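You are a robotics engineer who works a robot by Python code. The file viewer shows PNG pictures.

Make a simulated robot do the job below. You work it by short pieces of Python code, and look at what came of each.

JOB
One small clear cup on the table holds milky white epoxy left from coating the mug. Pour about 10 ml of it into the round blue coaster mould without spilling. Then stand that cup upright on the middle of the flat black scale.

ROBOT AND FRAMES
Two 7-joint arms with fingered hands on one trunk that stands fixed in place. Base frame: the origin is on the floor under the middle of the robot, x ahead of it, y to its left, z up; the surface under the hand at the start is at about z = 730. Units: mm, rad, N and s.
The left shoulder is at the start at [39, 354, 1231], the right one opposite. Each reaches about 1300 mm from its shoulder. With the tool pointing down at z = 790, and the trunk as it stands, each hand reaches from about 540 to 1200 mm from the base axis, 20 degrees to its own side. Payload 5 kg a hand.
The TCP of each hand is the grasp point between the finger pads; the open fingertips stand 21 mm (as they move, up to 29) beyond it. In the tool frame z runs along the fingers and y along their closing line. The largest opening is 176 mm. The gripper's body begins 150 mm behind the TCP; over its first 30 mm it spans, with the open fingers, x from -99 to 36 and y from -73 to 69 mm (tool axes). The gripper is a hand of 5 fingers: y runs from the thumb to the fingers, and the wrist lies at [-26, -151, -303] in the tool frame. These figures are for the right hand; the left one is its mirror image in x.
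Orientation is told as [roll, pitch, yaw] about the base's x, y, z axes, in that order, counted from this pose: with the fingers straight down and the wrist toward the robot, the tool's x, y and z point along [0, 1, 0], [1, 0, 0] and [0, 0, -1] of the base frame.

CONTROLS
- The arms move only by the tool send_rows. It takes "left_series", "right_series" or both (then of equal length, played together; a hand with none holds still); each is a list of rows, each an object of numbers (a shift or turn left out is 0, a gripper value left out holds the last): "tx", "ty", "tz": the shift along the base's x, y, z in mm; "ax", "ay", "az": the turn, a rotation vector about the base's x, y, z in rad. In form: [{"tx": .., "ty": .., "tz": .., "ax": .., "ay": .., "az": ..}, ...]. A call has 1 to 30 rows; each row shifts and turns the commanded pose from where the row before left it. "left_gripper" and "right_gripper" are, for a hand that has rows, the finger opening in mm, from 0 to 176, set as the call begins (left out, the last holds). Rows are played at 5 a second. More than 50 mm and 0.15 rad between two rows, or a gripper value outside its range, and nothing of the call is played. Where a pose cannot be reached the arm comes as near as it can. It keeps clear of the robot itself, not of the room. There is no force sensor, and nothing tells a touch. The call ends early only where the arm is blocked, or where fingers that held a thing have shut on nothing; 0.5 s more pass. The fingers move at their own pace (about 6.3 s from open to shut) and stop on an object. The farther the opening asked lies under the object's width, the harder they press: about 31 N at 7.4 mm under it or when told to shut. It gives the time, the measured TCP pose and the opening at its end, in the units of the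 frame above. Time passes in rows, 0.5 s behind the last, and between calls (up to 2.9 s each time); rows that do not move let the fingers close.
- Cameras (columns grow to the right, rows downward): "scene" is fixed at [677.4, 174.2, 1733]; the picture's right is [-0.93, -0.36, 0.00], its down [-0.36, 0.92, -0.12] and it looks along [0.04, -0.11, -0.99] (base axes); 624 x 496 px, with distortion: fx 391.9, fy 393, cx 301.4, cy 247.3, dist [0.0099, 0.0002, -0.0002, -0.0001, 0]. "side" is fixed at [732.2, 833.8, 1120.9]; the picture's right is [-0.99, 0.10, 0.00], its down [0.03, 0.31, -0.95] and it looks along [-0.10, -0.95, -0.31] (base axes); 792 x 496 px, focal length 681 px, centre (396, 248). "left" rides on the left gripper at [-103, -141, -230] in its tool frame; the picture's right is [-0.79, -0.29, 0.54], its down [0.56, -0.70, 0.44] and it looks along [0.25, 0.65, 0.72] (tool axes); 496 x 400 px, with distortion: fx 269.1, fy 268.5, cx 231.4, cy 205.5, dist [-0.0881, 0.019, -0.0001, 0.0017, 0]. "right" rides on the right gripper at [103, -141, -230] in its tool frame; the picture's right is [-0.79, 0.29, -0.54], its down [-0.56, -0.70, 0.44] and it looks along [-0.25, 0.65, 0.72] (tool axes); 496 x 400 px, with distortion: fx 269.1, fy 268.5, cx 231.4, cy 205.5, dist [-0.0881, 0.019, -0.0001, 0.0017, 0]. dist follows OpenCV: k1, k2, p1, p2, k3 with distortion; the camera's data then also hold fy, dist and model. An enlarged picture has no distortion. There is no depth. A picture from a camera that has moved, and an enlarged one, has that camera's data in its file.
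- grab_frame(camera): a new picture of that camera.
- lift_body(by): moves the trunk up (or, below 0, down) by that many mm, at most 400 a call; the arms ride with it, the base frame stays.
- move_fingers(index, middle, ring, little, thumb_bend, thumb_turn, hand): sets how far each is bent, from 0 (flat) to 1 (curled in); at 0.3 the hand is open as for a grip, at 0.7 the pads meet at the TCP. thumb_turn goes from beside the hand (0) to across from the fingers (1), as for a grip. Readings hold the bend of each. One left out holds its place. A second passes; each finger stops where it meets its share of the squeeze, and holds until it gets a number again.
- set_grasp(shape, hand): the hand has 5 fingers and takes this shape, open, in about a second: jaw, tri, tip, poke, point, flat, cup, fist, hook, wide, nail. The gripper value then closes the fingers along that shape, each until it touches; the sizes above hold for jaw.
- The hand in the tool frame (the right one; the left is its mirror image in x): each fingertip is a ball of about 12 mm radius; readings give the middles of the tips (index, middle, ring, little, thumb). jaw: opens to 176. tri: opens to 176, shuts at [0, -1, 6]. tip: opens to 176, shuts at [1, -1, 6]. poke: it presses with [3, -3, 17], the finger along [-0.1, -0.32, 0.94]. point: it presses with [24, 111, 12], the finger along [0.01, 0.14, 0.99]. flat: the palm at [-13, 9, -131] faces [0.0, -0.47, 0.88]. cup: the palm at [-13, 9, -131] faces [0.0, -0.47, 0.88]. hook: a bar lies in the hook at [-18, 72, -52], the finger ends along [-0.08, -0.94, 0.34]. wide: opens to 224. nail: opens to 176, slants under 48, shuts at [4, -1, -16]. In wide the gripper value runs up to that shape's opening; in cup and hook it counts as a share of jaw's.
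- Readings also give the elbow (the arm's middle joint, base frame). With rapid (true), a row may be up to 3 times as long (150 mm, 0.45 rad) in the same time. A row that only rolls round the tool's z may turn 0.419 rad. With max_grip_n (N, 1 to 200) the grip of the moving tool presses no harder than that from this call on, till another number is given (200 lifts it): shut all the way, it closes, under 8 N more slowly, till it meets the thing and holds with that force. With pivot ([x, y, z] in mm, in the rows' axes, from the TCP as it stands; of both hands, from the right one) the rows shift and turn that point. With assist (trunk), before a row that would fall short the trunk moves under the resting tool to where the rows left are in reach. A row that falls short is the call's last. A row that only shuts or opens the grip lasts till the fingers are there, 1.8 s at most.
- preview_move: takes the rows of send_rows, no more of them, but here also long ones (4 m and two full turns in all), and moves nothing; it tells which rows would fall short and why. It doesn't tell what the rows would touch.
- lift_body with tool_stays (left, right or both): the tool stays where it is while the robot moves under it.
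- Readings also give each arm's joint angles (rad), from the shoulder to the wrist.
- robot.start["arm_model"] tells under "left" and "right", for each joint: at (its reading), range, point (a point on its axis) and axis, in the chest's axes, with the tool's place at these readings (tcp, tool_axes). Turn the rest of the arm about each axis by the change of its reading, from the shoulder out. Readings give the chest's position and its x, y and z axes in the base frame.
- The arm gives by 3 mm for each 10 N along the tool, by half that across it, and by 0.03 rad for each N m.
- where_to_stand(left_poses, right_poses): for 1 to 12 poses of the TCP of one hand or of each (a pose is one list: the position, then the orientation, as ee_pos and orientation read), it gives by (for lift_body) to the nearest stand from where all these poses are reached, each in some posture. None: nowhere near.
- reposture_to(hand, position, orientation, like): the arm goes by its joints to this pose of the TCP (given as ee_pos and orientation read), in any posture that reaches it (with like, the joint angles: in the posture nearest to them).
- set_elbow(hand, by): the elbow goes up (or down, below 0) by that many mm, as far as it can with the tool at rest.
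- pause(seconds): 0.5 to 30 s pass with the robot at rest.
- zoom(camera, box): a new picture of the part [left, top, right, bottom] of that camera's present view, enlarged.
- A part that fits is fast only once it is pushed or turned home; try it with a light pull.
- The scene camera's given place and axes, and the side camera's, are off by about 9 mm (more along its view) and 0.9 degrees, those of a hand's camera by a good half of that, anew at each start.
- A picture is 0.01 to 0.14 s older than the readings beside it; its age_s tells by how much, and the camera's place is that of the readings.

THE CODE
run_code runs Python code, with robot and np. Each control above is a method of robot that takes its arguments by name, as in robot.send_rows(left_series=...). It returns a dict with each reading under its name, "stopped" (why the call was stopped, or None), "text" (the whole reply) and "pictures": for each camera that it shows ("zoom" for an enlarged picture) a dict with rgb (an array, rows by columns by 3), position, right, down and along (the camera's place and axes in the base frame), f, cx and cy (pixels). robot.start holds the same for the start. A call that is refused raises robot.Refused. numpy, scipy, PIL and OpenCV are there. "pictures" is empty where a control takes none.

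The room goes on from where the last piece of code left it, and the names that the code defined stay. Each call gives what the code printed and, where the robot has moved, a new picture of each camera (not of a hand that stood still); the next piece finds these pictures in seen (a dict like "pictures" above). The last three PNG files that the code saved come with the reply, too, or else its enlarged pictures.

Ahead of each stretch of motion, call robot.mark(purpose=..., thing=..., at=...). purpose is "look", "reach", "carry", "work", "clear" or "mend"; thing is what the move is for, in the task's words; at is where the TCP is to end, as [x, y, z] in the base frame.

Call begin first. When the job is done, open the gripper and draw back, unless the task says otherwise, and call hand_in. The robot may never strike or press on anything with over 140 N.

Request:
begin()

```text
The code runs in /workdir/runs/start0.
time_s: 0.0
left_ee_pos: [775.2, 348.8, 1016.0]
left_orientation: [0.001, 0.001, 0.001]
left_finger_gap: 175.9
left_shape: jaw
left_bend: [0.3, 0.3, 0.3, 0.3, 0.3, 0.97]
left_fingertips: [[-10.9, 100.1, 5.9], [19.7, 100.2, 6.6], [47.8, 101.3, -0.4], [75.0, 97.8, -32.3], [0.2, -100.6, 4.5]]
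left_joint angles: [0.911, 0.414, -0.267, 2.016, 0.497, -2.033, 0.452]
left_elbow: [404.9, 548.3, 947.2]
right_ee_pos: [873.3, -276.9, 973.3]
right_orientation: [-0.002, 0.001, -0.001]
right_finger_gap: 175.4
right_shape: jaw
right_bend: [0.3, 0.3, 0.3, 0.3, 0.3, 0.97]
right_fingertips: [[11.1, 99.9, 5.8], [-18.6, 100.3, 6.8], [-47.9, 101.3, -0.5], [-75.6, 98.1, -32.5], [-0.6, -101.2, 4.2]]
right_joint angles: [1.014, 0.379, -0.494, 1.759, 0.473, -1.813, 0.543]
right_elbow: [435.6, -521.7, 976.2]
trunk travel left (down, up): [-390.0, 411.0]
chest position: [36.2, -0.1, 1232.7]
chest axes: [[0.9959, -0.0002, -0.0899], [0.0002, 1.0, -0.0001], [0.0899, 0.0, 0.9959]]
at 0 s; pictures: scene, right, left, side
```

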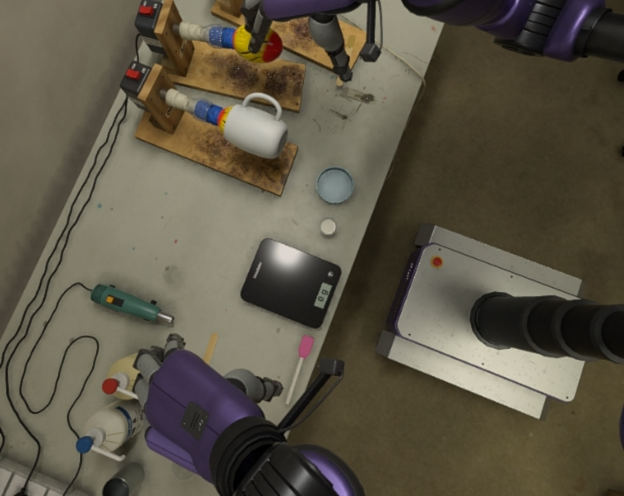

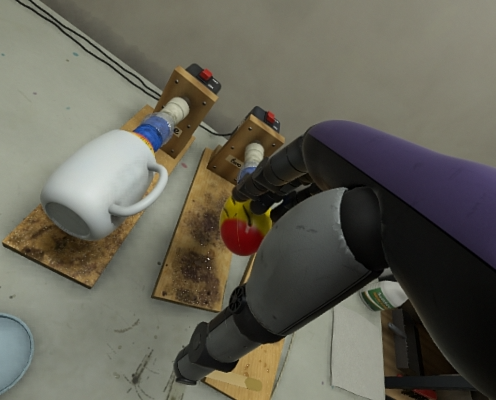

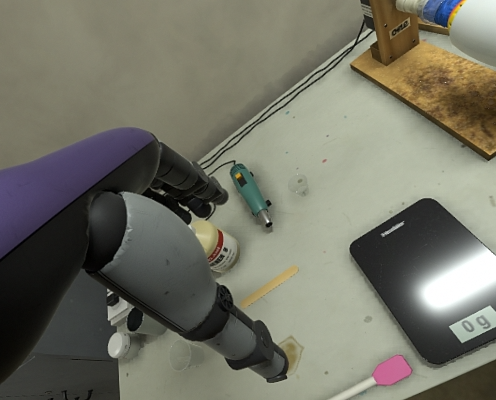

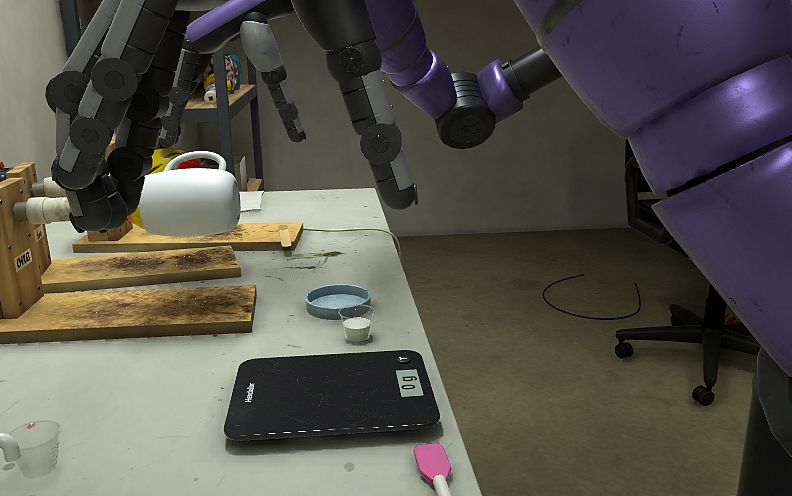

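```python
from PIL import Image
import json
print(robot.start.keys())
for k,v in robot.start['pictures'].items():
    print(k,{a:b for a,b in v.items() if a!='rgb'})
print(robot.start['arm_model'])
def sv(p,name):
    Image.fromarray(np.array(p['rgb']).astype('uint8')).save(name)
Z={}
Z['side_cup']=robot.zoom(camera='side',box=[290,260,410,360])['pictures']['zoom']
Z['scene_cup']=robot.zoom(camera='scene',box=[285,155,385,255])['pictures']['zoom']
Z['scene_scale']=robot.zoom(camera='scene',box=[225,220,355,340])['pictures']['zoom']
for k,v in Z.items():
    sv(v,k+'.png'); print(k,v['rgb'].shape,{a:b for a,b in v.items() if a!='rgb'})
```

```text
dict_keys(['stopped', 'text', 'time_s', 'left_ee_pos', 'left_orientation', 'left_finger_gap', 'left_shape', 'left_bend', 'left_fingertips', 'left_joint angles', 'left_elbow', 'right_ee_pos', 'right_orientation', 'right_finger_gap', 'right_shape', 'right_bend', 'right_fingertips', 'right_joint angles', 'right_elbow', 'trunk travel left (down, up)', 'chest position', 'chest axes', 'pictures', 'arm_model'])
scene {'position': array([ 677.4,  174.2, 1733. ]), 'right': array([-0.9315, -0.3637,  0.    ]), 'down': array([-0.3611,  0.9248, -0.1202]), 'along': array([ 0.0437, -0.1119, -0.9928]), 'f': 391.9, 'cx': 301.4, 'cy': 247.3, 'fy': 393.0, 'dist': array([ 0.0099,  0.0002, -0.0002, -0.0001,  0.    ]), 'model': 'radial', 'age_s': 0.086}
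right {'position': array([ 731.8, -172.2, 1201.3]), 'right': array([ 0.2865, -0.7914,  0.5399]), 'down': array([-0.7037, -0.5563, -0.442 ]), 'along': array([ 0.6501, -0.2533, -0.7164]), 'f': 269.1, 'cx': 231.4, 'cy': 205.5, 'fy': 268.5, 'dist': array([-0.0881,  0.019 , -0.0001,  0.0017,  0.    ]), 'model': 'radial', 'age_s': 0.089}
left {'position': array([ 633.8,  244.8, 1245.3]), 'right': array([-0.2873, -0.7907, -0.5406]), 'down': array([-0.7031,  0.5574, -0.4415]), 'along': array([ 0.6504,  0.2532, -0.7161]), 'f': 269.1, 'cx': 231.4, 'cy': 205.5, 'fy': 268.5, 'dist': array([-0.0881,  0.019 , -0.0001,  0.0017,  0.    ]), 'model': 'radial', 'age_s': 0.076}
side {'position': array([ 732.2,  833.8, 1120.9]), 'right': array([-0.9948,  0.1023,  0.    ]), 'down': array([ 0.0315,  0.3063, -0.9514]), 'along': array([-0.0973, -0.9464, -0.3079]), 'f': 681.4, 'cx': 396.0, 'cy': 248.0, 'age_s': 0.081}
{'left': {'at': [0.91036, 0.41347, -0.26773, 2.0162, 0.49724, -2.03331, 0.45221], 'range': [[-1.15192, 2.96706], [-0.40143, 2.56563], [-2.56563, 2.56563], [0.03491, 2.51327], [-2.86234, 2.86234], [-2.00713, 2.00713], [-3.00197, 3.00197]], 'point': [[2.1, 268.3, -0.7], [2.1, 354.1, -0.7], [111.7, 414.2, -83.2], [391.7, 545.7, -249.9], [468.5, 497.4, -128.0], [557.9, 374.7, 146.1], [595.4, 374.7, 105.8]], 'axis': [[0.0, -1.0, -0.0001], [0.6019, 0.0, 0.7986], [-0.7313, -0.4018, 0.5512], [0.1501, -0.8831, -0.4445], [-0.2854, 0.3918, -0.8747], [-0.3195, -0.8993, -0.2985], [-0.6813, -0.0009, 0.732]], 'slides': [False, False, False, False, False, False, False], 'tcp': [739.2, 348.8, -139.3], 'tool_axes': [[-0.0003, 1.0, 0.001], [0.9946, 0.0002, 0.1035], [0.1035, 0.001, -0.9946]]}, 'right': {'at': [1.01404, 0.37821, -0.49323, 1.75859, 0.47298, -1.8134, 0.54192], 'range': [[-1.15192, 2.96706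], [-0.40143, 2.56563], [-2.56563, 2.56563], [0.03491, 2.51327], [-2.86234, 2.86234], [-2.00713, 2.00713], [-3.00197, 3.00197]], 'point': [[2.1, -268.4, -0.7], [2.1, -354.2, -0.7], [121.4, -409.5, -72.5], [421.7, -522.3, -215.7], [520.2, -458.7, -119.1], [659.7, -301.7, 113.4], [697.2, -301.7, 73.2]], 'axis': [[0.0, -1.0, -0.0001], [-0.5161, 0.0, -0.8565], [0.796, -0.3692, -0.4797], [-0.0341, -0.8186, 0.5734], [0.4451, 0.5012, 0.7421], [0.3773, -0.8565, 0.3522], [0.6814, -0.0008, -0.7319]], 'slides': [False, False, False, False, False, False, False], 'tcp': [841.0, -275.7, -172.0], 'tool_axes': [[0.0003, 1.0, -0.0008], [0.9946, -0.0002, 0.1037], [0.1037, -0.0009, -0.9946]]}}
side_cup (496, 792, 3) {'position': array([ 732.2,  833.8, 1120.9]), 'right': array([-0.9948,  0.1023,  0.    ]), 'down': array([ 0.0315,  0.3063, -0.9514]), 'along': array([-0.0973, -0.9464, -0.3079]), 'f': 3379.6, 'cx': 624.2, 'cy': -59.5, 'age_s': 0.081}
scene_cup (497, 624, 3) {'position': array([ 677.4,  174.2, 1733. ]), 'right': array([-0.9315, -0.3637,  0.    ]), 'down': array([-0.3611,  0.9248, -0.1202]), 'along': array([ 0.0437, -0.1119, -0.9928]), 'f': 1952.2, 'cx': 144.6, 'cy': 458.1, 'age_s': 0.086}
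scene_scale (497, 624, 3) {'position': array([ 677.4,  174.2, 1733. ]), 'right': array([-0.9315, -0.3637,  0.    ]), 'down': array([-0.3611,  0.9248, -0.1202]), 'along': array([ 0.0437, -0.1119, -0.9928]), 'f': 1627.7, 'cx': 359.2, 'cy': 112.8, 'age_s': 0.086}
at 0 s; pictures: side_cup.png, scene_cup.png, scene_scale.png
```

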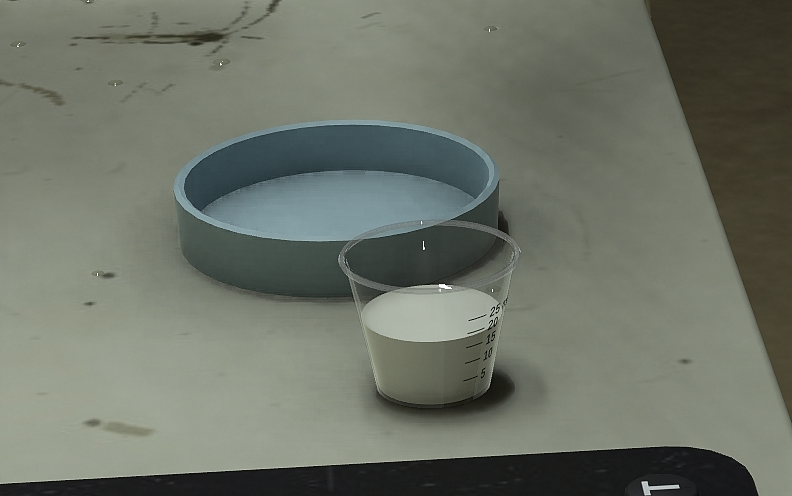

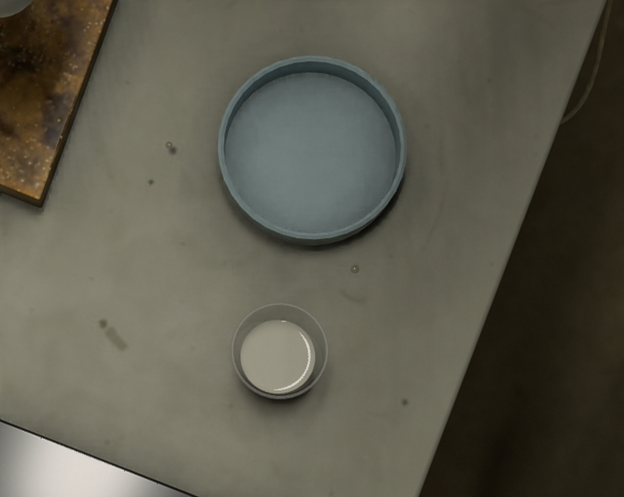

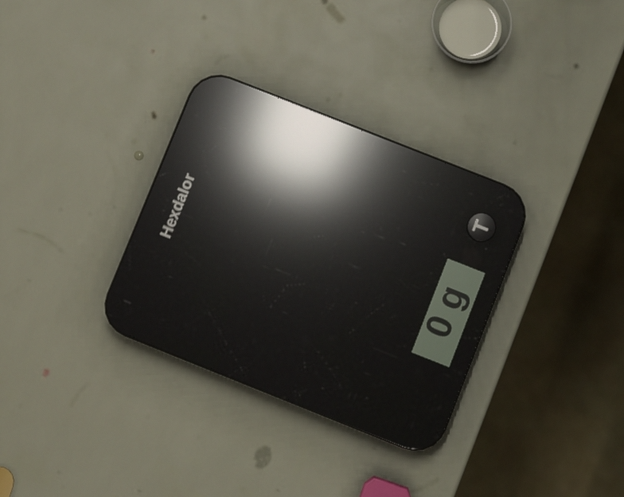

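```python
Z['side_cup2']=robot.zoom(camera='side',box=[327,297,387,349])['pictures']['zoom']
Z['scene_cup2']=robot.zoom(camera='scene',box=[308,207,348,247])['pictures']['zoom']
Z['side_scale']=robot.zoom(camera='side',box=[210,320,460,470])['pictures']['zoom']
for k in ['side_cup2','scene_cup2','side_scale']:
    v=Z[k];sv(v,k+'.png'); print(k,v['rgb'].shape,{a:b for a,b in v.items() if a!='rgb'})
```

```text
side_cup2 (496, 792, 3) {'position': array([ 732.2,  833.8, 1120.9]), 'right': array([-0.9948,  0.1023,  0.    ]), 'down': array([ 0.0315,  0.3063, -0.9514]), 'along': array([-0.0973, -0.9464, -0.3079]), 'f': 6499.3, 'cx': 768.0, 'cy': -467.4, 'age_s': 0.081}
scene_cup2 (497, 624, 3) {'position': array([ 677.4,  174.2, 1733. ]), 'right': array([-0.9315, -0.3637,  0.    ]), 'down': array([-0.3611,  0.9248, -0.1202]), 'along': array([ 0.0437, -0.1119, -0.9928]), 'f': 4886.6, 'cx': -19.4, 'cy': 500.6, 'age_s': 0.086}
side_scale (496, 792, 3) {'position': array([ 732.2,  833.8, 1120.9]), 'right': array([-0.9948,  0.1023,  0.    ]), 'down': array([ 0.0315,  0.3063, -0.9514]), 'along': array([-0.0973, -0.9464, -0.3079]), 'f': 2158.6, 'cx': 589.2, 'cy': -217.7, 'age_s': 0.081}
at 0 s; pictures: side_cup2.png, scene_cup2.png, side_scale.png
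```

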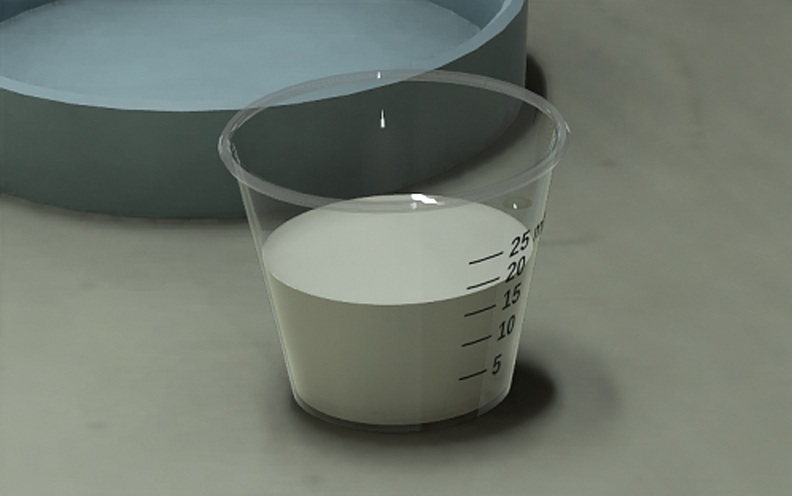

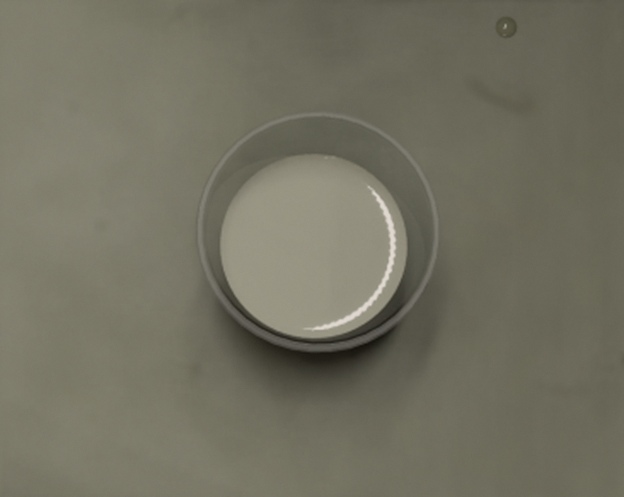

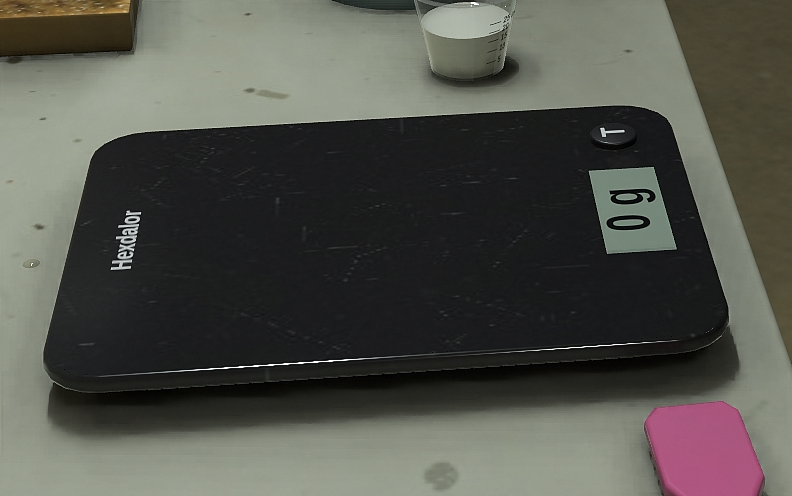

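```python
import cv2
from scipy.spatial.transform import Rotation as Rot
from scipy.optimize import least_squares
def ray(p,u,v):
    f=p['f'];fy=p.get('fy',f)
    if 'dist' in p and p['dist'] is not None:
        K=np.array([[f,0,p['cx']],[0,fy,p['cy']],[0,0,1.]])
        x,y=cv2.undistortPoints(np.array([[[u,v]]],float),K,np.array(p['dist'],float))[0,0]
    else:
        x=(u-p['cx'])/f;y=(v-p['cy'])/fy
    d=x*np.array(p['right'])+y*np.array(p['down'])+np.array(p['along'])
    return np.array(p['position'],float),d/np.linalg.norm(d)
def onz(p,u,v,z):
    o,d=ray(p,u,v);return o+d*(z-o[2])/d[2]
def tri(rs):
    A=np.zeros((3,3));b=np.zeros(3)
    for o,d in rs:
        M=np.eye(3)-np.outer(d,d);A+=M;b+=M@o
    X=np.linalg.solve(A,b)
    return X,[np.linalg.norm(np.cross(X-o,d)) for o,d in rs]
def proj(p,X):
    X=np.atleast_2d(X)-np.array(p['position'])
    x=X@np.array(p['right']);y=X@np.array(p['down']);z=X@np.array(p['along'])
    x=x/z;y=y/z
    if 'dist' in p and p['dist'] is not None:
        k1,k2,p1,p2,k3=p['dist'];r2=x*x+y*y;s=1+k1*r2+k2*r2*r2
        x,y=x*s+2*p1*x*y+p2*(r2+2*x*x),y*s+p1*(r2+2*y*y)+2*p2*x*y
    return np.c_[p['cx']+p['f']*x,p['cy']+p.get('fy',p['f'])*y]
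np.set_printoptions(precision=3,suppress=True)
print('rim',tri([ray(Z['side_cup2'],394,140),ray(Z['scene_cup2'],318,232)]))
print('liq',tri([ray(Z['side_cup2'],398,250),ray(Z['scene_cup2'],314,246)]))
print('mould',tri([ray(Z['side_cup'],337,180),ray(Z['scene_cup'],312,148)]))
S0=robot.start['pictures']
for k in S0: sv(S0[k],'s0_'+k+'.png')
Z['L1']=robot.zoom(camera='left',box=[300,180,496,400])['pictures']['zoom']
Z['R1']=robot.zoom(camera='right',box=[0,220,220,400])['pictures']['zoom']
Z['L2']=robot.zoom(camera='left',box=[280,0,496,180])['pictures']['zoom']
for k in ['L1','R1','L2']:
    v=Z[k];sv(v,k+'.png'); print(k,v['rgb'].shape,{a:b for a,b in v.items() if a!='rgb'})
```

```text
rim (array([687.416, -12.151, 757.189]), [np.float64(10.786738574734787), np.float64(10.78673857473437)])
liq (array([687.135, -12.361, 740.179]), [np.float64(10.792311163097462), np.float64(10.792311163097727)])
mould (array([ 710.253, -123.171,  735.674]), [np.float64(11.15608377505094), np.float64(11.15608377505105)])
L1 (394, 496, 3) {'position': array([ 633.8,  244.8, 1245.3]), 'right': array([-0.287, -0.791, -0.541]), 'down': array([-0.703,  0.557, -0.442]), 'along': array([ 0.65 ,  0.253, -0.716]), 'f': 437.2, 'cx': 18.0, 'cy': 44.6, 'age_s': 0.076}
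R1 (394, 496, 3) {'position': array([ 731.8, -172.2, 1201.3]), 'right': array([ 0.286, -0.791,  0.54 ]), 'down': array([-0.704, -0.556, -0.442]), 'along': array([ 0.65 , -0.253, -0.716]), 'f': 528.5, 'cx': 510.8, 'cy': -28.6, 'age_s': 0.089}
L2 (394, 496, 3) {'position': array([ 633.8,  244.8, 1245.3]), 'right': array([-0.287, -0.791, -0.541]), 'down': array([-0.703,  0.557, -0.442]), 'along': array([ 0.65 ,  0.253, -0.716]), 'f': 525.8, 'cx': -78.9, 'cy': 444.2, 'age_s': 0.076}
at 0 s; pictures: L1.png, R1.png, L2.png
```

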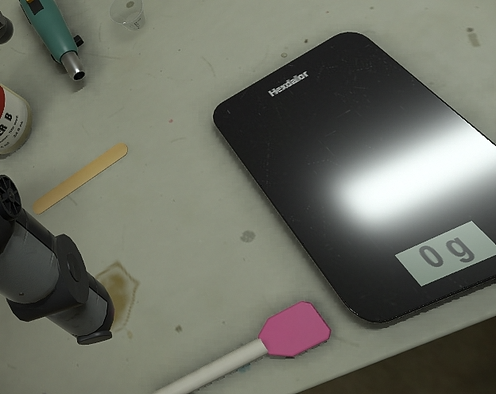

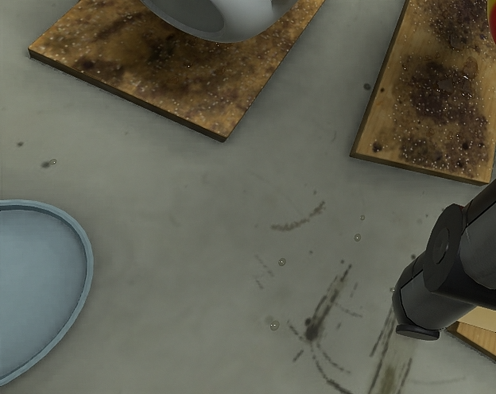

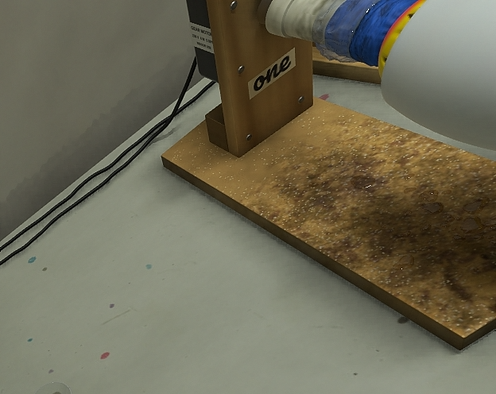

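```python
def tiles(cam,box,w,h):
    out=[]
    for y in range(box[1],box[3],h):
        for x in range(box[0],box[2],w):
            out.append(robot.zoom(camera=cam,box=[x,y,min(x+w,box[2]),min(y+h,box[3])])['pictures']['zoom'])
    return out
T={}
T['scene']=tiles('scene',[50,20,425,420],125,100)
T['side']=tiles('side',[0,196,480,496],160,100)
T['left']=tiles('left',[246,0,496,400],125,100)
T['right']=tiles('right',[0,0,250,400],125,100)
def ortho(ts,z=730,xr=(560,1260),yr=(-450,450),res=1.0):
    xs=np.arange(xr[1],xr[0],-res);ys=np.arange(yr[1],yr[0],-res)
    Y,X=np.meshgrid(ys,xs)
    P=np.c_[X.ravel(),Y.ravel(),np.full(X.size,z)]
    out=np.zeros(X.shape+(3,),'uint8')
    for p in ts:
        uv=proj(p,P).astype('float32');h,w=p['rgb'].shape[:2]
        front=((P-p['position'])@p['along']>0).reshape(X.shape)
        mu=uv[:,0].reshape(X.shape);mv=uv[:,1].reshape(X.shape)
        ok=(mu>1)&(mu<w-2)&(mv>1)&(mv<h-2)&front
        im=cv2.remap(np.array(p['rgb'],'uint8'),mu-.5,mv-.5,cv2.INTER_LINEAR)
        out[ok]=im[ok]
    return out
O={k:ortho(T[k]) for k in T}
Image.fromarray(np.vstack([O['scene'],O['side']])).save('o1.png')
Image.fromarray(np.vstack([O['left'],O['right']])).save('o2.png')
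```

```text
at 0 s; pictures: o1.png, o2.png
```

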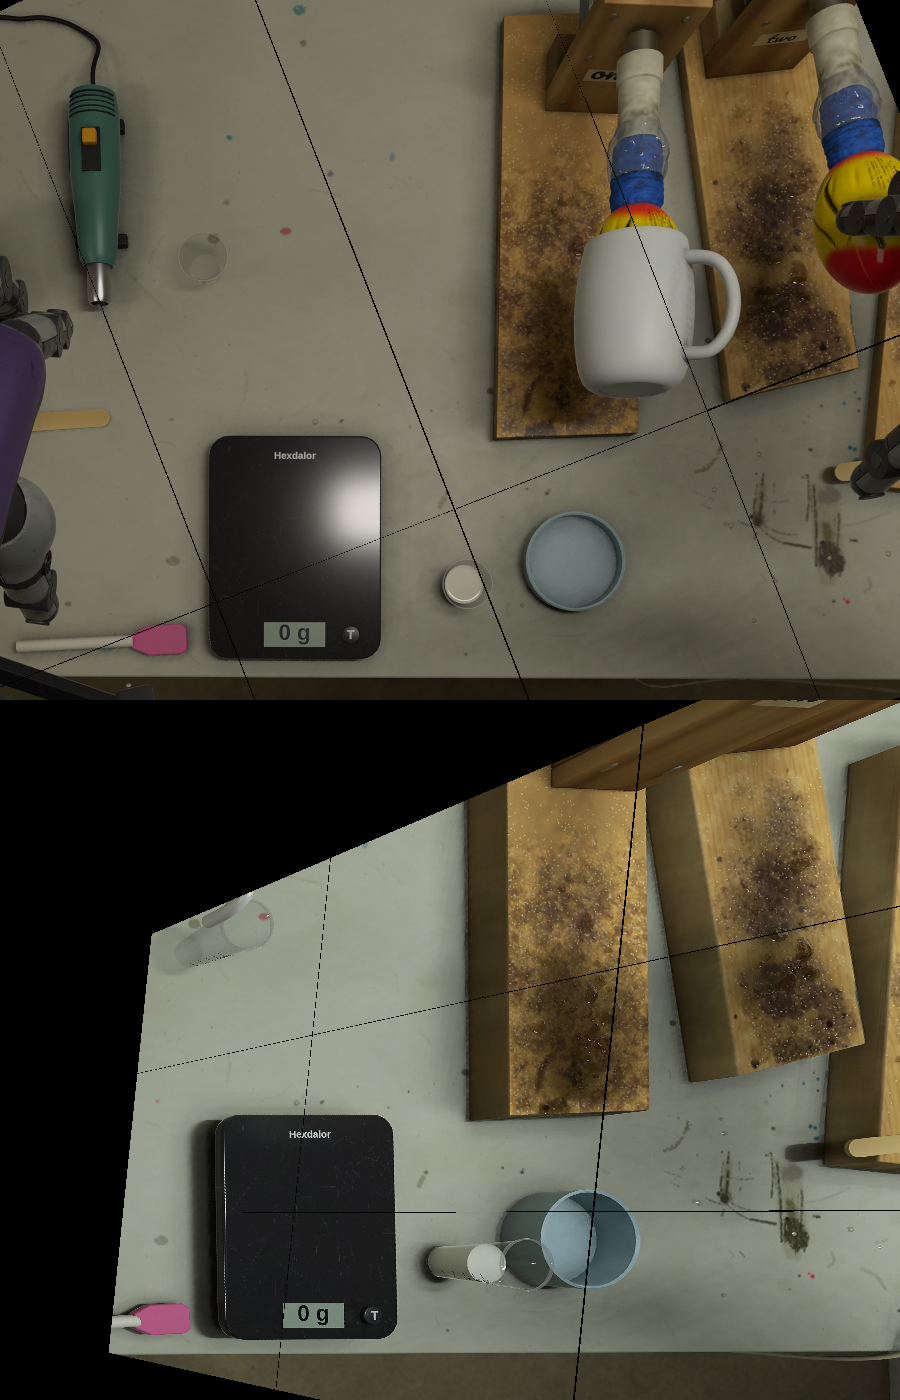

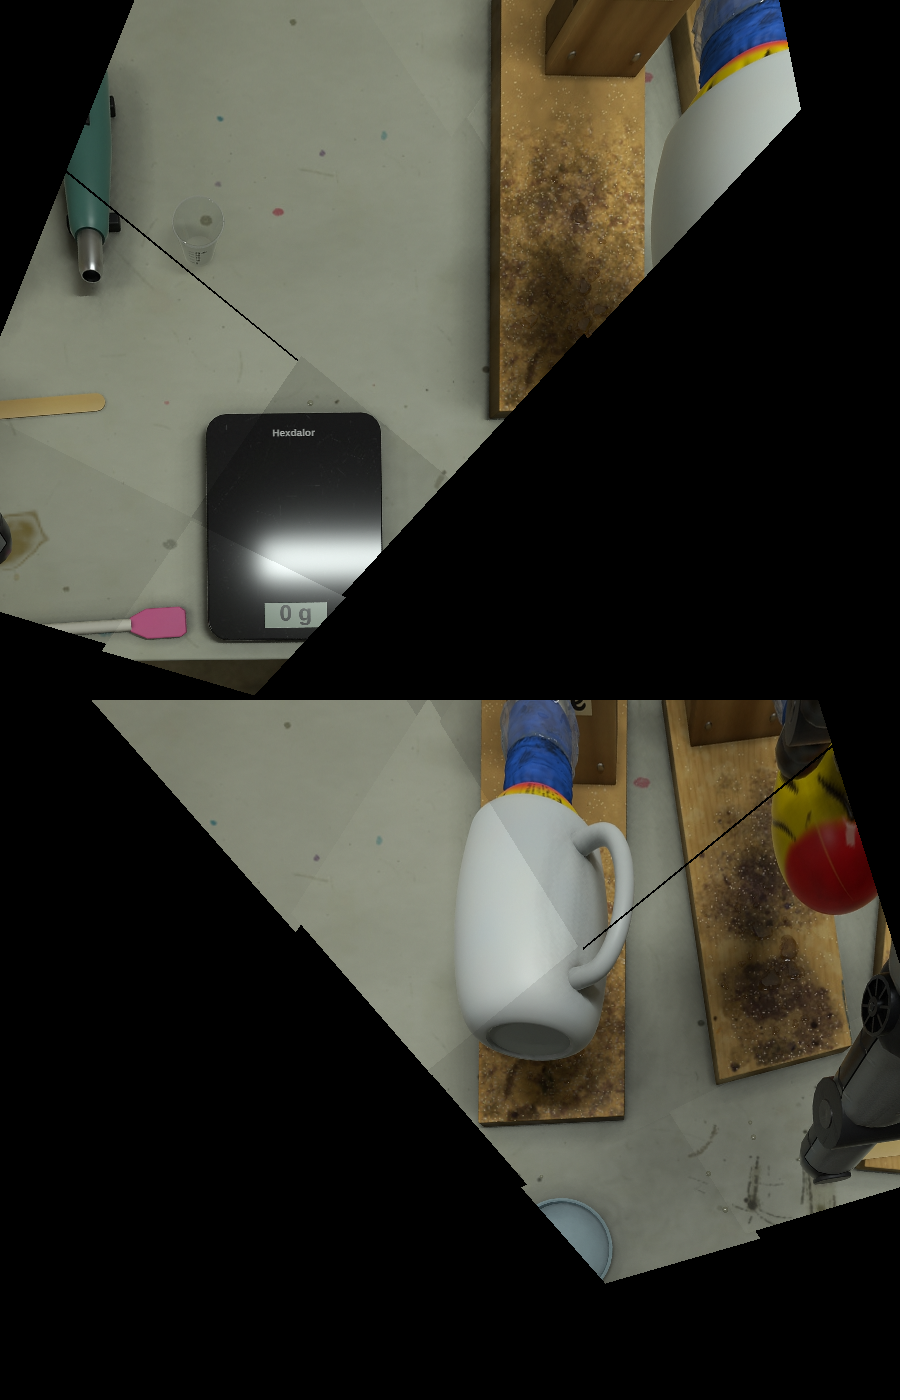

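```python
pts={
'A':dict(scene=(286,231),left=(278,212),side=(264,216)),
'B':dict(scene=(330,173),left=(322,153),right=(316,157)),
'C':dict(scene=(392,156),left=(384,135),right=(379,140)),
'D':dict(scene=(229,137),left=(220,118),right=(213,122)),
'E':dict(scene=(303,43),left=(293,22),right=(287,25)),
'F':dict(scene=(172,560),left=(170,544),side=(161,540)),
'G':dict(scene=(172,419),left=(167,403),side=(157,401)),
'I':dict(scene=(344,421),left=(337,402),side=(323,402)),
'K':dict(scene=(547,492),side=(522,471)),
'K2':dict(scene=(526,489),side=(502,467)),
'L':dict(scene=(759,520),side=(724,497),right=(752,503)),
'M':dict(scene=(706,345),side=(676,323),right=(700,323)),
'N':dict(scene=(68,603),left=(66,588)),
'O':dict(scene=(847,601),side=(811,575)),
'Q':dict(scene=(213,239),left=(205,220),side=(194,223)),
'R':dict(scene=(434,410),left=(427,390),side=(411,390)),
}
def refine(im,u,v,r=7):
    g=im[:,:,1].astype(float)
    for _ in range(3):
        ui,vi=int(round(u)),int(round(v))
        w=g[vi-r:vi+r+1,ui-r:ui+r+1]
        d=np.percentile(w,75)-w;d=np.clip(d-0.4*d.max(),0,None)
        yy,xx=np.mgrid[-r:r+1,-r:r+1]
        u=ui+(d*xx).sum()/d.sum();v=vi+(d*yy).sum()/d.sum()
    return u,v
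obs=[]  # name, cam, pose dict, ray dir (nominal base)
for n,d in pts.items():
    for c,(u,v) in d.items():
        u2,v2=refine(O[c],u,v)
        if np.hypot(u2-u,v2-v)>2: print('shift',n,c,u2-u,v2-v)
        P=np.array([1260-v2,450-u2,730.]);dd=P-S0[c]['position']
        obs.append((n,c,S0[c],dd/np.linalg.norm(dd)))
obs.append(('K',"right",S0['right'],ray(Z['R1'],46,165)[1]))
obs.append(('K2',"right",S0['right'],ray(Z['R1'],20,144.5)[1]))
def Rc(p): return np.c_[p['right'],p['down'],p['along']]
def corr(p,e):
    q=dict(p);R=Rc(p);q['position']=np.array(p['position'])+R@e[:3]
    R2=R@Rot.from_rotvec(e[3:]).as_matrix();q['right'],q['down'],q['along']=R2.T
    return q
cams=['scene','side','left','right']
def BA(obs,extra=None):
    names=sorted({o[0] for o in obs})
    X0=[]
    for n in names:
        o=[o for o in obs if o[0]==n][0];X0.append((o[2]['position']+o[3]*(730-o[2]['position'][2])/o[3][2])[:2])
    def res(x):
        E={c:x[6*i:6*i+6] for i,c in enumerate(cams)};zt=x[24];X=x[25:].reshape(-1,2);r=[]
        for n,c,p,d in obs:
            dc=np.linalg.solve(Rc(p),d);q=corr(p,E[c]);d2=Rc(q)@dc
            P=np.r_[X[names.index(n)],zt]
            r+=list(np.cross(P-q['position'],d2)/0.4)
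        for c in cams:
            s=1 if c in('scene','side') else .55
            r+=list(E[c][:3]/(np.array([4.5,4.5,7])*s))+list(E[c][3:]/(0.009*s))
        r.append((zt-730)/4)
        if extra: r+=list(extra(E))
        return np.array(r)
    s=least_squares(res,np.r_[np.zeros(24),730,np.ravel(X0)],x_scale='jac')
    cov=np.linalg.inv(s.jac.T@s.jac);sd=np.sqrt(np.diag(cov))
    E={c:s.x[6*i:6*i+6] for i,c in enumerate(cams)}
    print('zt',s.x[24],sd[24],'cost',s.cost);print(E)
    print([(o[0],o[1],round(float(np.linalg.norm(s.fun[3*i:3*i+3]))*.4,1)) for i,o in enumerate(obs)])
    print({n:(s.x[25+2*i:27+2*i],sd[25+2*i:27+2*i]) for i,n in enumerate(names) if n in 'KFL'})
    return E,s.x[24],{n:s.x[25+2*i:27+2*i] for i,n in enumerate(names)}
E,zt,XP=BA(obs)
C=lambda k,c: corr(Z[k],E[c])
print('rim',tri([ray(C('side_cup2','side'),394,140),ray(C('scene_cup2','scene'),318,232)]))
print('liq',tri([ray(C('side_cup2','side'),398,250),ray(C('scene_cup2','scene'),314,246)]))
print('mould',tri([ray(C('side_cup','side'),337,180),ray(C('scene_cup','scene'),312,148)]))
Z['f1']=robot.zoom(camera='side',box=[20,0,440,250])['pictures']['zoom'];sv(Z['f1'],'f1.png')
Z['f2']=robot.zoom(camera='side',box=[130,0,330,160])['pictures']['zoom'];sv(Z['f2'],'f2.png')
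```

```text
shift B scene -5.75 4.050000000000011
shift I scene -3.106257378984651 -0.449822904368375
shift K2 scene -3.7857142857143344 -6.714285714285722
shift L scene -5.259259259259238 1.035897435897482
shift M scene 4.355448814169904 -7.307114980486347
shift M side 4.253521126760575 -1.684104627766601
shift M right 7.370923913043498 -1.8845108695651902
code5:27: RuntimeWarning: invalid value encountered in scalar divide
  u=ui+(d*xx).sum()/d.sum();v=vi+(d*yy).sum()/d.sum()
shift R scene -3.299003322259125 0.3687707641195743
shift R side -2.858910891089124 1.4257425742574128
Traceback (most recent call last):
  File "code5", line 68, in <module>
    E,zt,XP=BA(obs)
            ~~^^^^^
  File "code5", line 61, in BA
    s=least_squares(res,np.r_[np.zeros(24),730,np.ravel(X0)],x_scale='jac')
ValueError: Residuals are not finite in the initial point.
at 0 s; pictures: none, as the robot has not moved
```

```python
obs=[]
for n,d in pts.items():
    for c,(u,v) in d.items():
        try:
            u2,v2=refine(O[c],u,v)
        except Exception: u2,v2=u,v
        if not np.hypot(u2-u,v2-v)<1.5: u2,v2=u-.3,v-.3
        P=np.array([1260-v2,450-u2,730.]);dd=P-S0[c]['position']
        obs.append((n,c,S0[c],dd/np.linalg.norm(dd)))
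obs.append(('K',"right",S0['right'],ray(Z['R1'],46,165)[1]))
obs.append(('K2',"right",S0['right'],ray(Z['R1'],20,144.5)[1]))
E,zt,XP=BA(obs)
C=lambda k,c: corr(Z[k],E[c])
print('rim',tri([ray(C('side_cup2','side'),394,140),ray(C('scene_cup2','scene'),318,232)]))
print('liq',tri([ray(C('side_cup2','side'),398,250),ray(C('scene_cup2','scene'),314,246)]))
print('mould',tri([ray(C('side_cup','side'),337,180),ray(C('scene_cup','scene'),312,148)]))
Z['f1']=robot.zoom(camera='side',box=[20,0,440,250])['pictures']['zoom'];sv(Z['f1'],'f1.png')
Z['f2']=robot.zoom(camera='side',box=[130,0,330,160])['pictures']['zoom'];sv(Z['f2'],'f2.png')
R0=np.array([[0,1,0],[1,0,0],[0,0,-1.]]).T
def Rt(o): return Rot.from_euler('xyz',o).as_matrix()@R0
def tips(r,h): return np.array(r[h+'_ee_pos'])+np.array(r[h+'_fingertips'])@Rt(r[h+'_orientation']).T
for k in ['f1','f2']:
    im=np.array(Z[k]['rgb'],'uint8').copy();q=C(k,'side')
    im=(255*(im/255.)**.7).astype('uint8')
    for h in ['left','right']:
        for P in tips(robot.start,h):
            u,v=proj(q,P)[0];rr=12*q['f']/((P-q['position'])@q['along'])
            cv2.circle(im,(int(u),int(v)),int(rr),(255,0,0),1)
    Image.fromarray(im).save(k+'.png')
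```

```text
zt 731.6723500576213 2.680082364170669 cost 54.730568268543784
{'scene': array([ 0.119,  5.676,  5.004,  0.008, -0.018, -0.006]), 'side': array([ 6.563, -3.046,  1.253,  0.005, -0.003,  0.006]), 'left': array([-0.365, -0.86 , -1.374,  0.001,  0.002,  0.003]), 'right': array([ 0.529, -0.379,  7.02 , -0.004,  0.001,  0.007])}
[('A', 'scene', 0.2), ('A', 'left', 0.5), ('A', 'side', 0.6), ('B', 'scene', 0.3), ('B', 'left', 0.3), ('B', 'right', 0.2), ('C', 'scene', 0.2), ('C', 'left', 0.3), ('C', 'right', 0.3), ('D', 'scene', 0.1), ('D', 'left', 0.2), ('D', 'right', 0.4), ('E', 'scene', 0.2), ('E', 'left', 0.4), ('E', 'right', 0.2), ('F', 'scene', 0.2), ('F', 'left', 0.3), ('F', 'side', 0.5), ('G', 'scene', 0.4), ('G', 'left', 0.3), ('G', 'side', 0.2), ('I', 'scene', 0.9), ('I', 'left', 0.8), ('I', 'side', 0.4), ('K', 'scene', 0.5), ('K', 'side', 0.1), ('K2', 'scene', 0.5), ('K2', 'side', 0.1), ('L', 'scene', 1.1), ('L', 'side', 0.5), ('L', 'right', 0.8), ('M', 'scene', 1.8), ('M', 'side', 1.0), ('M', 'right', 1.3), ('N', 'scene', 0.5), ('N', 'left', 0.5), ('O', 'scene', 0.4), ('O', 'side', 0.4), ('Q', 'scene', 0.4), ('Q', 'left', 0.5), ('Q', 'side', 0.2), ('R', 'scene', 0.7), ('R', 'left', 0.6), ('R', 'side', 0.3), ('K', 'right', 0.4), ('K2', 'right', 0.4)]
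{'F': (array([715.913, 280.195]), array([2.141, 2.115])), 'K': (array([785.818, -91.035]), array([2.397, 2.196])), 'L': (array([ 760.69 , -300.914]), array([2.606, 2.883]))}
rim (array([694.683,  -4.705, 769.455]), [np.float64(0.02902348344940489), np.float64(0.029023483449634683)])
liq (array([694.623,  -4.93 , 752.716]), [np.float64(0.07353373781830483), np.float64(0.07353373781848288)])
mould (array([ 717.887, -113.516,  749.502]), [np.float64(0.07462835502337149), np.float64(0.07462835502319047)])
at 0 s; pictures: f1.png, f2.png
```

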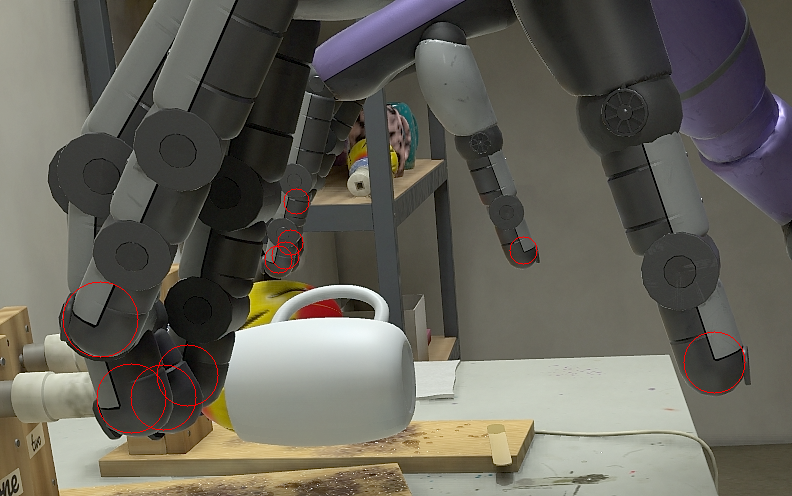

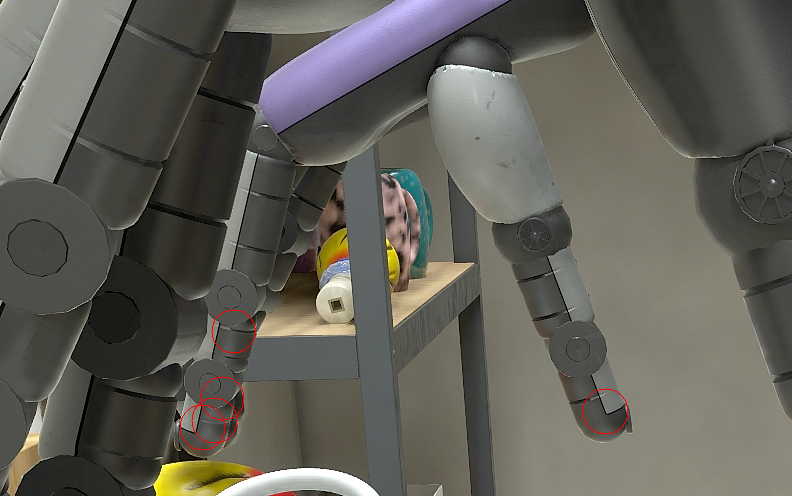

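```python
Z['tl']=robot.zoom(camera='side',box=[360,150,440,220])['pictures']['zoom']
Z['tr']=robot.zoom(camera='side',box=[270,105,325,150])['pictures']['zoom']
Z['tsc']=robot.zoom(camera='scene',box=[310,35,370,95])['pictures']['zoom']
Z['tsl']=robot.zoom(camera='scene',box=[240,360,300,420])['pictures']['zoom']
ims=[]
for k,c in [('tl','side'),('tr','side'),('tsc','scene'),('tsl','scene')]:
    im=np.array(Z[k]['rgb'],'uint8').copy();q=C(k,c)
    im=(255*(im/255.)**.7).astype('uint8')
    for h in ['left','right']:
        P=tips(robot.start,h)[4]
        u,v=proj(q,P)[0];rr=12*q['f']/((P-q['position'])@q['along'])
        print(k,h,u,v,rr)
        cv2.circle(im,(int(u),int(v)),int(rr),(255,0,0),1)
    ims.append(im)
Image.fromarray(np.vstack(ims[:2])).save('t1.png');Image.fromarray(np.vstack(ims[2:])).save('t2.png')
def row(dp,dR=None):
    rv=np.zeros(3) if dR is None else Rot.from_matrix(dR).as_rotvec()
    return dict(tx=float(dp[0]),ty=float(dp[1]),tz=float(dp[2]),ax=float(rv[0]),ay=float(rv[1]),az=float(rv[2]))
def rows_from(poses):
    return [row(b[0]-a[0],b[1]@a[1].T) for a,b in zip(poses[:-1],poses[1:])]
def Rz(a): return Rot.from_rotvec([0,0,a]).as_matrix()
def Rax(ax,a): return Rot.from_rotvec(np.array(ax)*a).as_matrix()
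cup=np.array([694.7,-4.7,760]);mould=np.array([717.9,-113.5,785])
for h,sg,yaws in [('right',1,[0,20,40,60]),('left',-1,[0,-30])]:
  for yaw in yaws:
    Rg=Rz(np.radians(yaw))@R0
    d=sg*Rg[:,0];ax=np.cross([0,0,1],d)
    ps=[(np.array(robot.start[h+'_ee_pos']),Rt(robot.start[h+'_orientation'])),(cup+[0,0,80],Rg),(cup,Rg),(mould-25*d+[0,0,15],Rg),(mould-10*d,Rax(ax,np.radians(55))@Rg),(mould-10*d,Rax(ax,np.radians(75))@Rg),(mould-25*d+[0,0,15],Rg),(np.array([730,155,780]),Rg)]
    r=robot.preview_move(**{h+'_series':rows_from(ps)})
    print(h,yaw,r['text'][:600])
```

```text
tl left 389.3983311389228 298.98191890423254 116.54178303900304
tl right -329.72117532583235 -121.53900695121001 52.926883205918415
tr left 1515.4533091036976 961.0988371057286 181.28909551736217
tr right 396.8113808927924 306.9484001852377 82.33155984701928
tsc left -246.2413983370786 2942.6256438173377 56.88440102192909
tsc right 365.623259388098 312.15267388280995 48.535891666380635
tsl left 337.8320425908427 240.86042426898462 56.64980825767186
tsl right 947.1733543929126 -2378.764406030866 48.335728374034176
right 0 every row is in reach
right fingertips at the last pose, as now bent (base frame): [[829.0, 167.0, 774.0], [829.0, 137.0, 773.0], [830.0, 108.0, 780.0], [827.0, 81.0, 812.0], [628.0, 156.0, 775.0]]
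right 20 every row is in reach
right fingertips at the last pose, as now bent (base frame): [[819.0, 201.0, 774.0], [829.0, 173.0, 773.0], [840.0, 146.0, 780.0], [846.0, 119.0, 812.0], [634.0, 121.0, 775.0]]
right 40 every row is in reach
right fingertips at the last pose, as now bent (base frame): [[798.0, 229.0, 774.0], [817.0, 206.0, 773.0], [837.0, 184.0, 780.0], [852.0, 162.0, 812.0], [651.0, 91.0, 775.0]]
right 60 every row is in reach
right fingertips at the last pose, as now bent (base frame): [[769.0, 248.0, 774.0], [795.0, 233.0, 773.0], [821.0, 220.0, 780.0], [842.0, 203.0, 812.0], [678.0, 69.0, 775.0]]
left 0 left hand would fall short: row 4, 5, 6 (row 4: the arm would meet the robot's body; short by 2.0 mm and 0.087 rad; another posture of the arm reaches the last pose; with assist the robot looks for a place from which the rows are in reach)
left fingertips at the last pose, as now bent (base frame): [[829.0, 144.0, 774.0], [829.0, 174.0, 773.0], [830.0, 203.0, 780.0], [827.0, 230.0, 812.0], [628.0, 155.0, 776.0]]
left -30 every row is in reach
left fingertips at the last pose, as now bent (base frame): [[810.0, 96.0, 774.0], [825.0, 122.0, 773.0], [840.0, 146.0, 780.0], [851.0, 171.0, 812.0], [641.0, 206.0, 776.0]]
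at 0 s; pictures: scene, side, t1.png, t2.png
```

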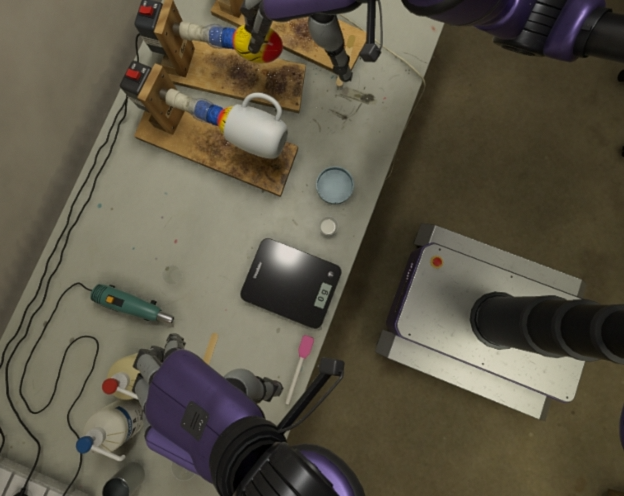

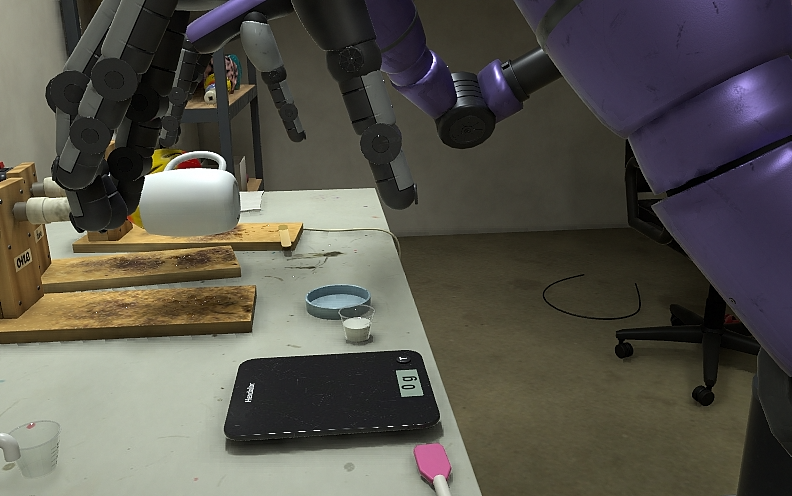

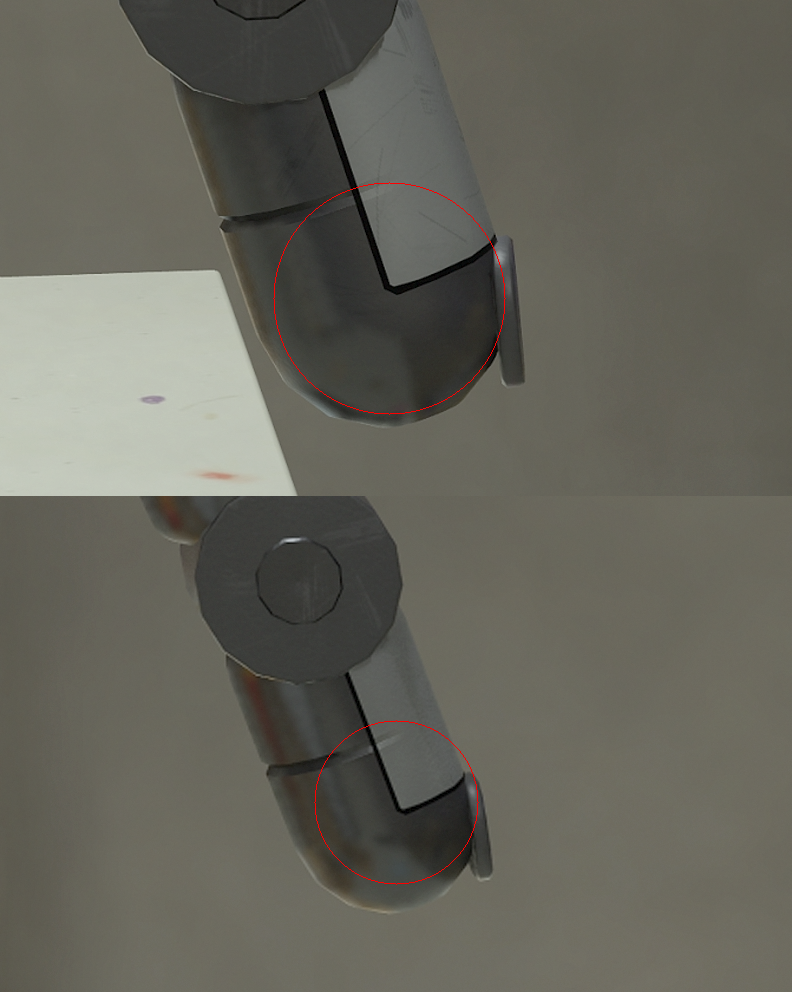

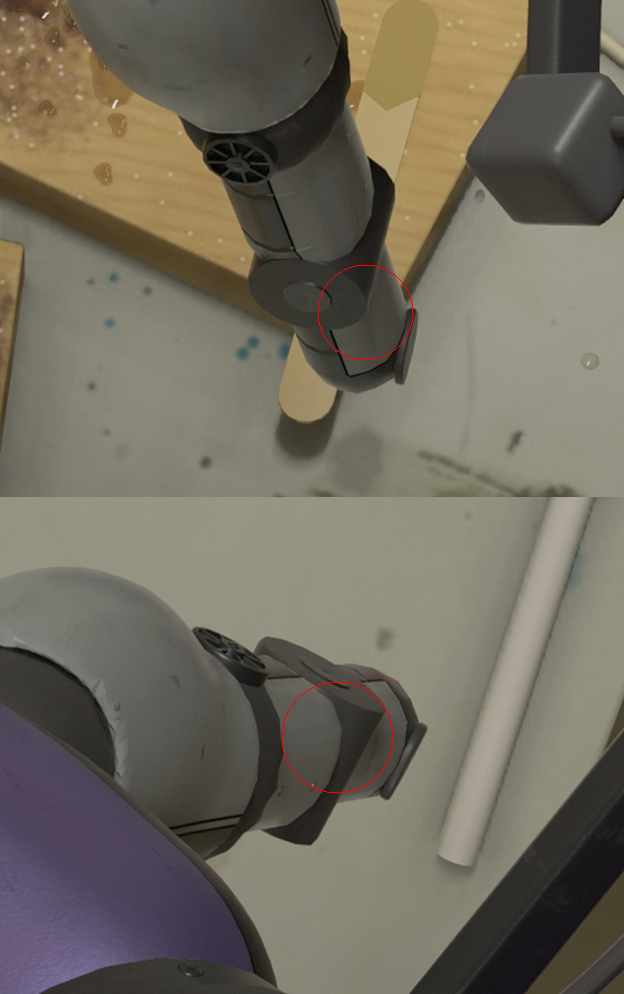

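```python
TH=[('tl','side',tips(robot.start,'left')[4],(380,299)),('tr','side',tips(robot.start,'right')[4],(385,327)),
    ('tsc','scene',tips(robot.start,'right')[4],(356,340)),('tsl','scene',tips(robot.start,'left')[4],(358,230))]
def extra(E):
    r=[]
    for k,c,P,(u,v) in TH:
        o,d=ray(corr(Z[k],E[c]),u,v);r+=list(np.cross(P-o,d)/1.5)
    return r
obs=[o for o in obs if o[0]!='M']
E1,zt1,XP1=BA(obs,extra)
print(np.array(extra(E1)).reshape(-1,3)*1.5)
for EE in (E,E1):
    CC=lambda k,c: corr(Z[k],EE[c])
    print('rim',tri([ray(CC('side_cup2','side'),394,140),ray(CC('scene_cup2','scene'),318,232)]))
    print('mould',tri([ray(CC('side_cup','side'),337,180),ray(CC('scene_cup','scene'),312,148)]))
    print('thumb l',tri([ray(CC('tl','side'),380,299),ray(CC('tsl','scene'),358,230)]),TH[0][2])
    print('thumb r',tri([ray(CC('tr','side'),385,327),ray(CC('tsc','scene'),356,340)]),TH[1][2])
```

```text
zt 730.589346586478 1.5324488981977287 cost 30.527578530353516
{'scene': array([-4.589,  0.353, -3.747,  0.004, -0.013, -0.003]), 'side': array([ 6.874, -1.571, -4.181,  0.007, -0.001,  0.01 ]), 'left': array([-3.028, -2.129, -3.784,  0.002,  0.004,  0.006]), 'right': array([ 3.015, -1.954,  2.664, -0.006,  0.008,  0.003])}
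[('A', 'scene', 0.2), ('A', 'left', 0.3), ('A', 'side', 0.3), ('B', 'scene', 0.3), ('B', 'left', 0.3), ('B', 'right', 0.2), ('C', 'scene', 0.2), ('C', 'left', 0.3), ('C', 'right', 0.2), ('D', 'scene', 0.1), ('D', 'left', 0.0), ('D', 'right', 0.1), ('E', 'scene', 0.1), ('E', 'left', 0.3), ('E', 'right', 0.2), ('F', 'scene', 0.2), ('F', 'left', 0.3), ('F', 'side', 0.2), ('G', 'scene', 0.4), ('G', 'left', 0.3), ('G', 'side', 0.1), ('I', 'scene', 0.9), ('I', 'left', 0.9), ('I', 'side', 0.4), ('K', 'scene', 0.3), ('K', 'side', 0.0), ('K2', 'scene', 0.4), ('K2', 'side', 0.2), ('L', 'scene', 0.4), ('L', 'side', 0.3), ('L', 'right', 0.3), ('N', 'scene', 0.5), ('N', 'left', 0.5), ('O', 'scene', 0.1), ('O', 'side', 0.2), ('Q', 'scene', 0.5), ('Q', 'left', 0.4), ('Q', 'side', 0.3), ('R', 'scene', 0.7), ('R', 'left', 0.6), ('R', 'side', 0.4), ('K', 'right', 0.2), ('K2', 'right', 0.3)]
{'F': (array([716.041, 281.028]), array([1.015, 1.331])), 'K': (array([785.534, -94.09 ]), array([1.006, 1.364])), 'L': (array([ 759.694, -306.372]), array([1.107, 1.897]))}
[[ 0.145  0.019 -0.148]
 [ 0.932  0.013  0.184]
 [ 1.875  0.013  0.214]
 [-2.028  1.375  0.346]]
rim (array([694.683,  -4.705, 769.455]), [np.float64(0.02902348344940489), np.float64(0.029023483449634683)])
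mould (array([ 717.887, -113.516,  749.502]), [np.float64(0.07462835502337149), np.float64(0.07462835502319047)])
thumb l (array([ 673.316,  345.278, 1010.808]), [np.float64(1.8803574294615701), np.float64(1.8803574294615426)]) [ 674.595  348.904 1011.601]
thumb r (array([ 772.827, -270.863,  967.18 ]), [np.float64(0.885448272160007), np.float64(0.8854482721596894)]) [ 772.095 -277.407  969.202]
rim (array([693.82 ,  -6.924, 768.275]), [np.float64(0.04732884276550691), np.float64(0.047328842765507244)])
mould (array([ 716.879, -116.704,  748.458]), [np.float64(0.009471710200831597), np.float64(0.00947171020082215)])
thumb l (array([ 673.702,  346.907, 1010.999]), [np.float64(0.528829059828633), np.float64(0.5288290598287938)]) [ 674.595  348.904 1011.601]
thumb r (array([ 772.185, -275.631,  968.506]), [np.float64(0.022246174432228007), np.float64(0.022246174432047534)]) [ 772.095 -277.407  969.202]
at 0 s; pictures: none, as the robot has not moved
```

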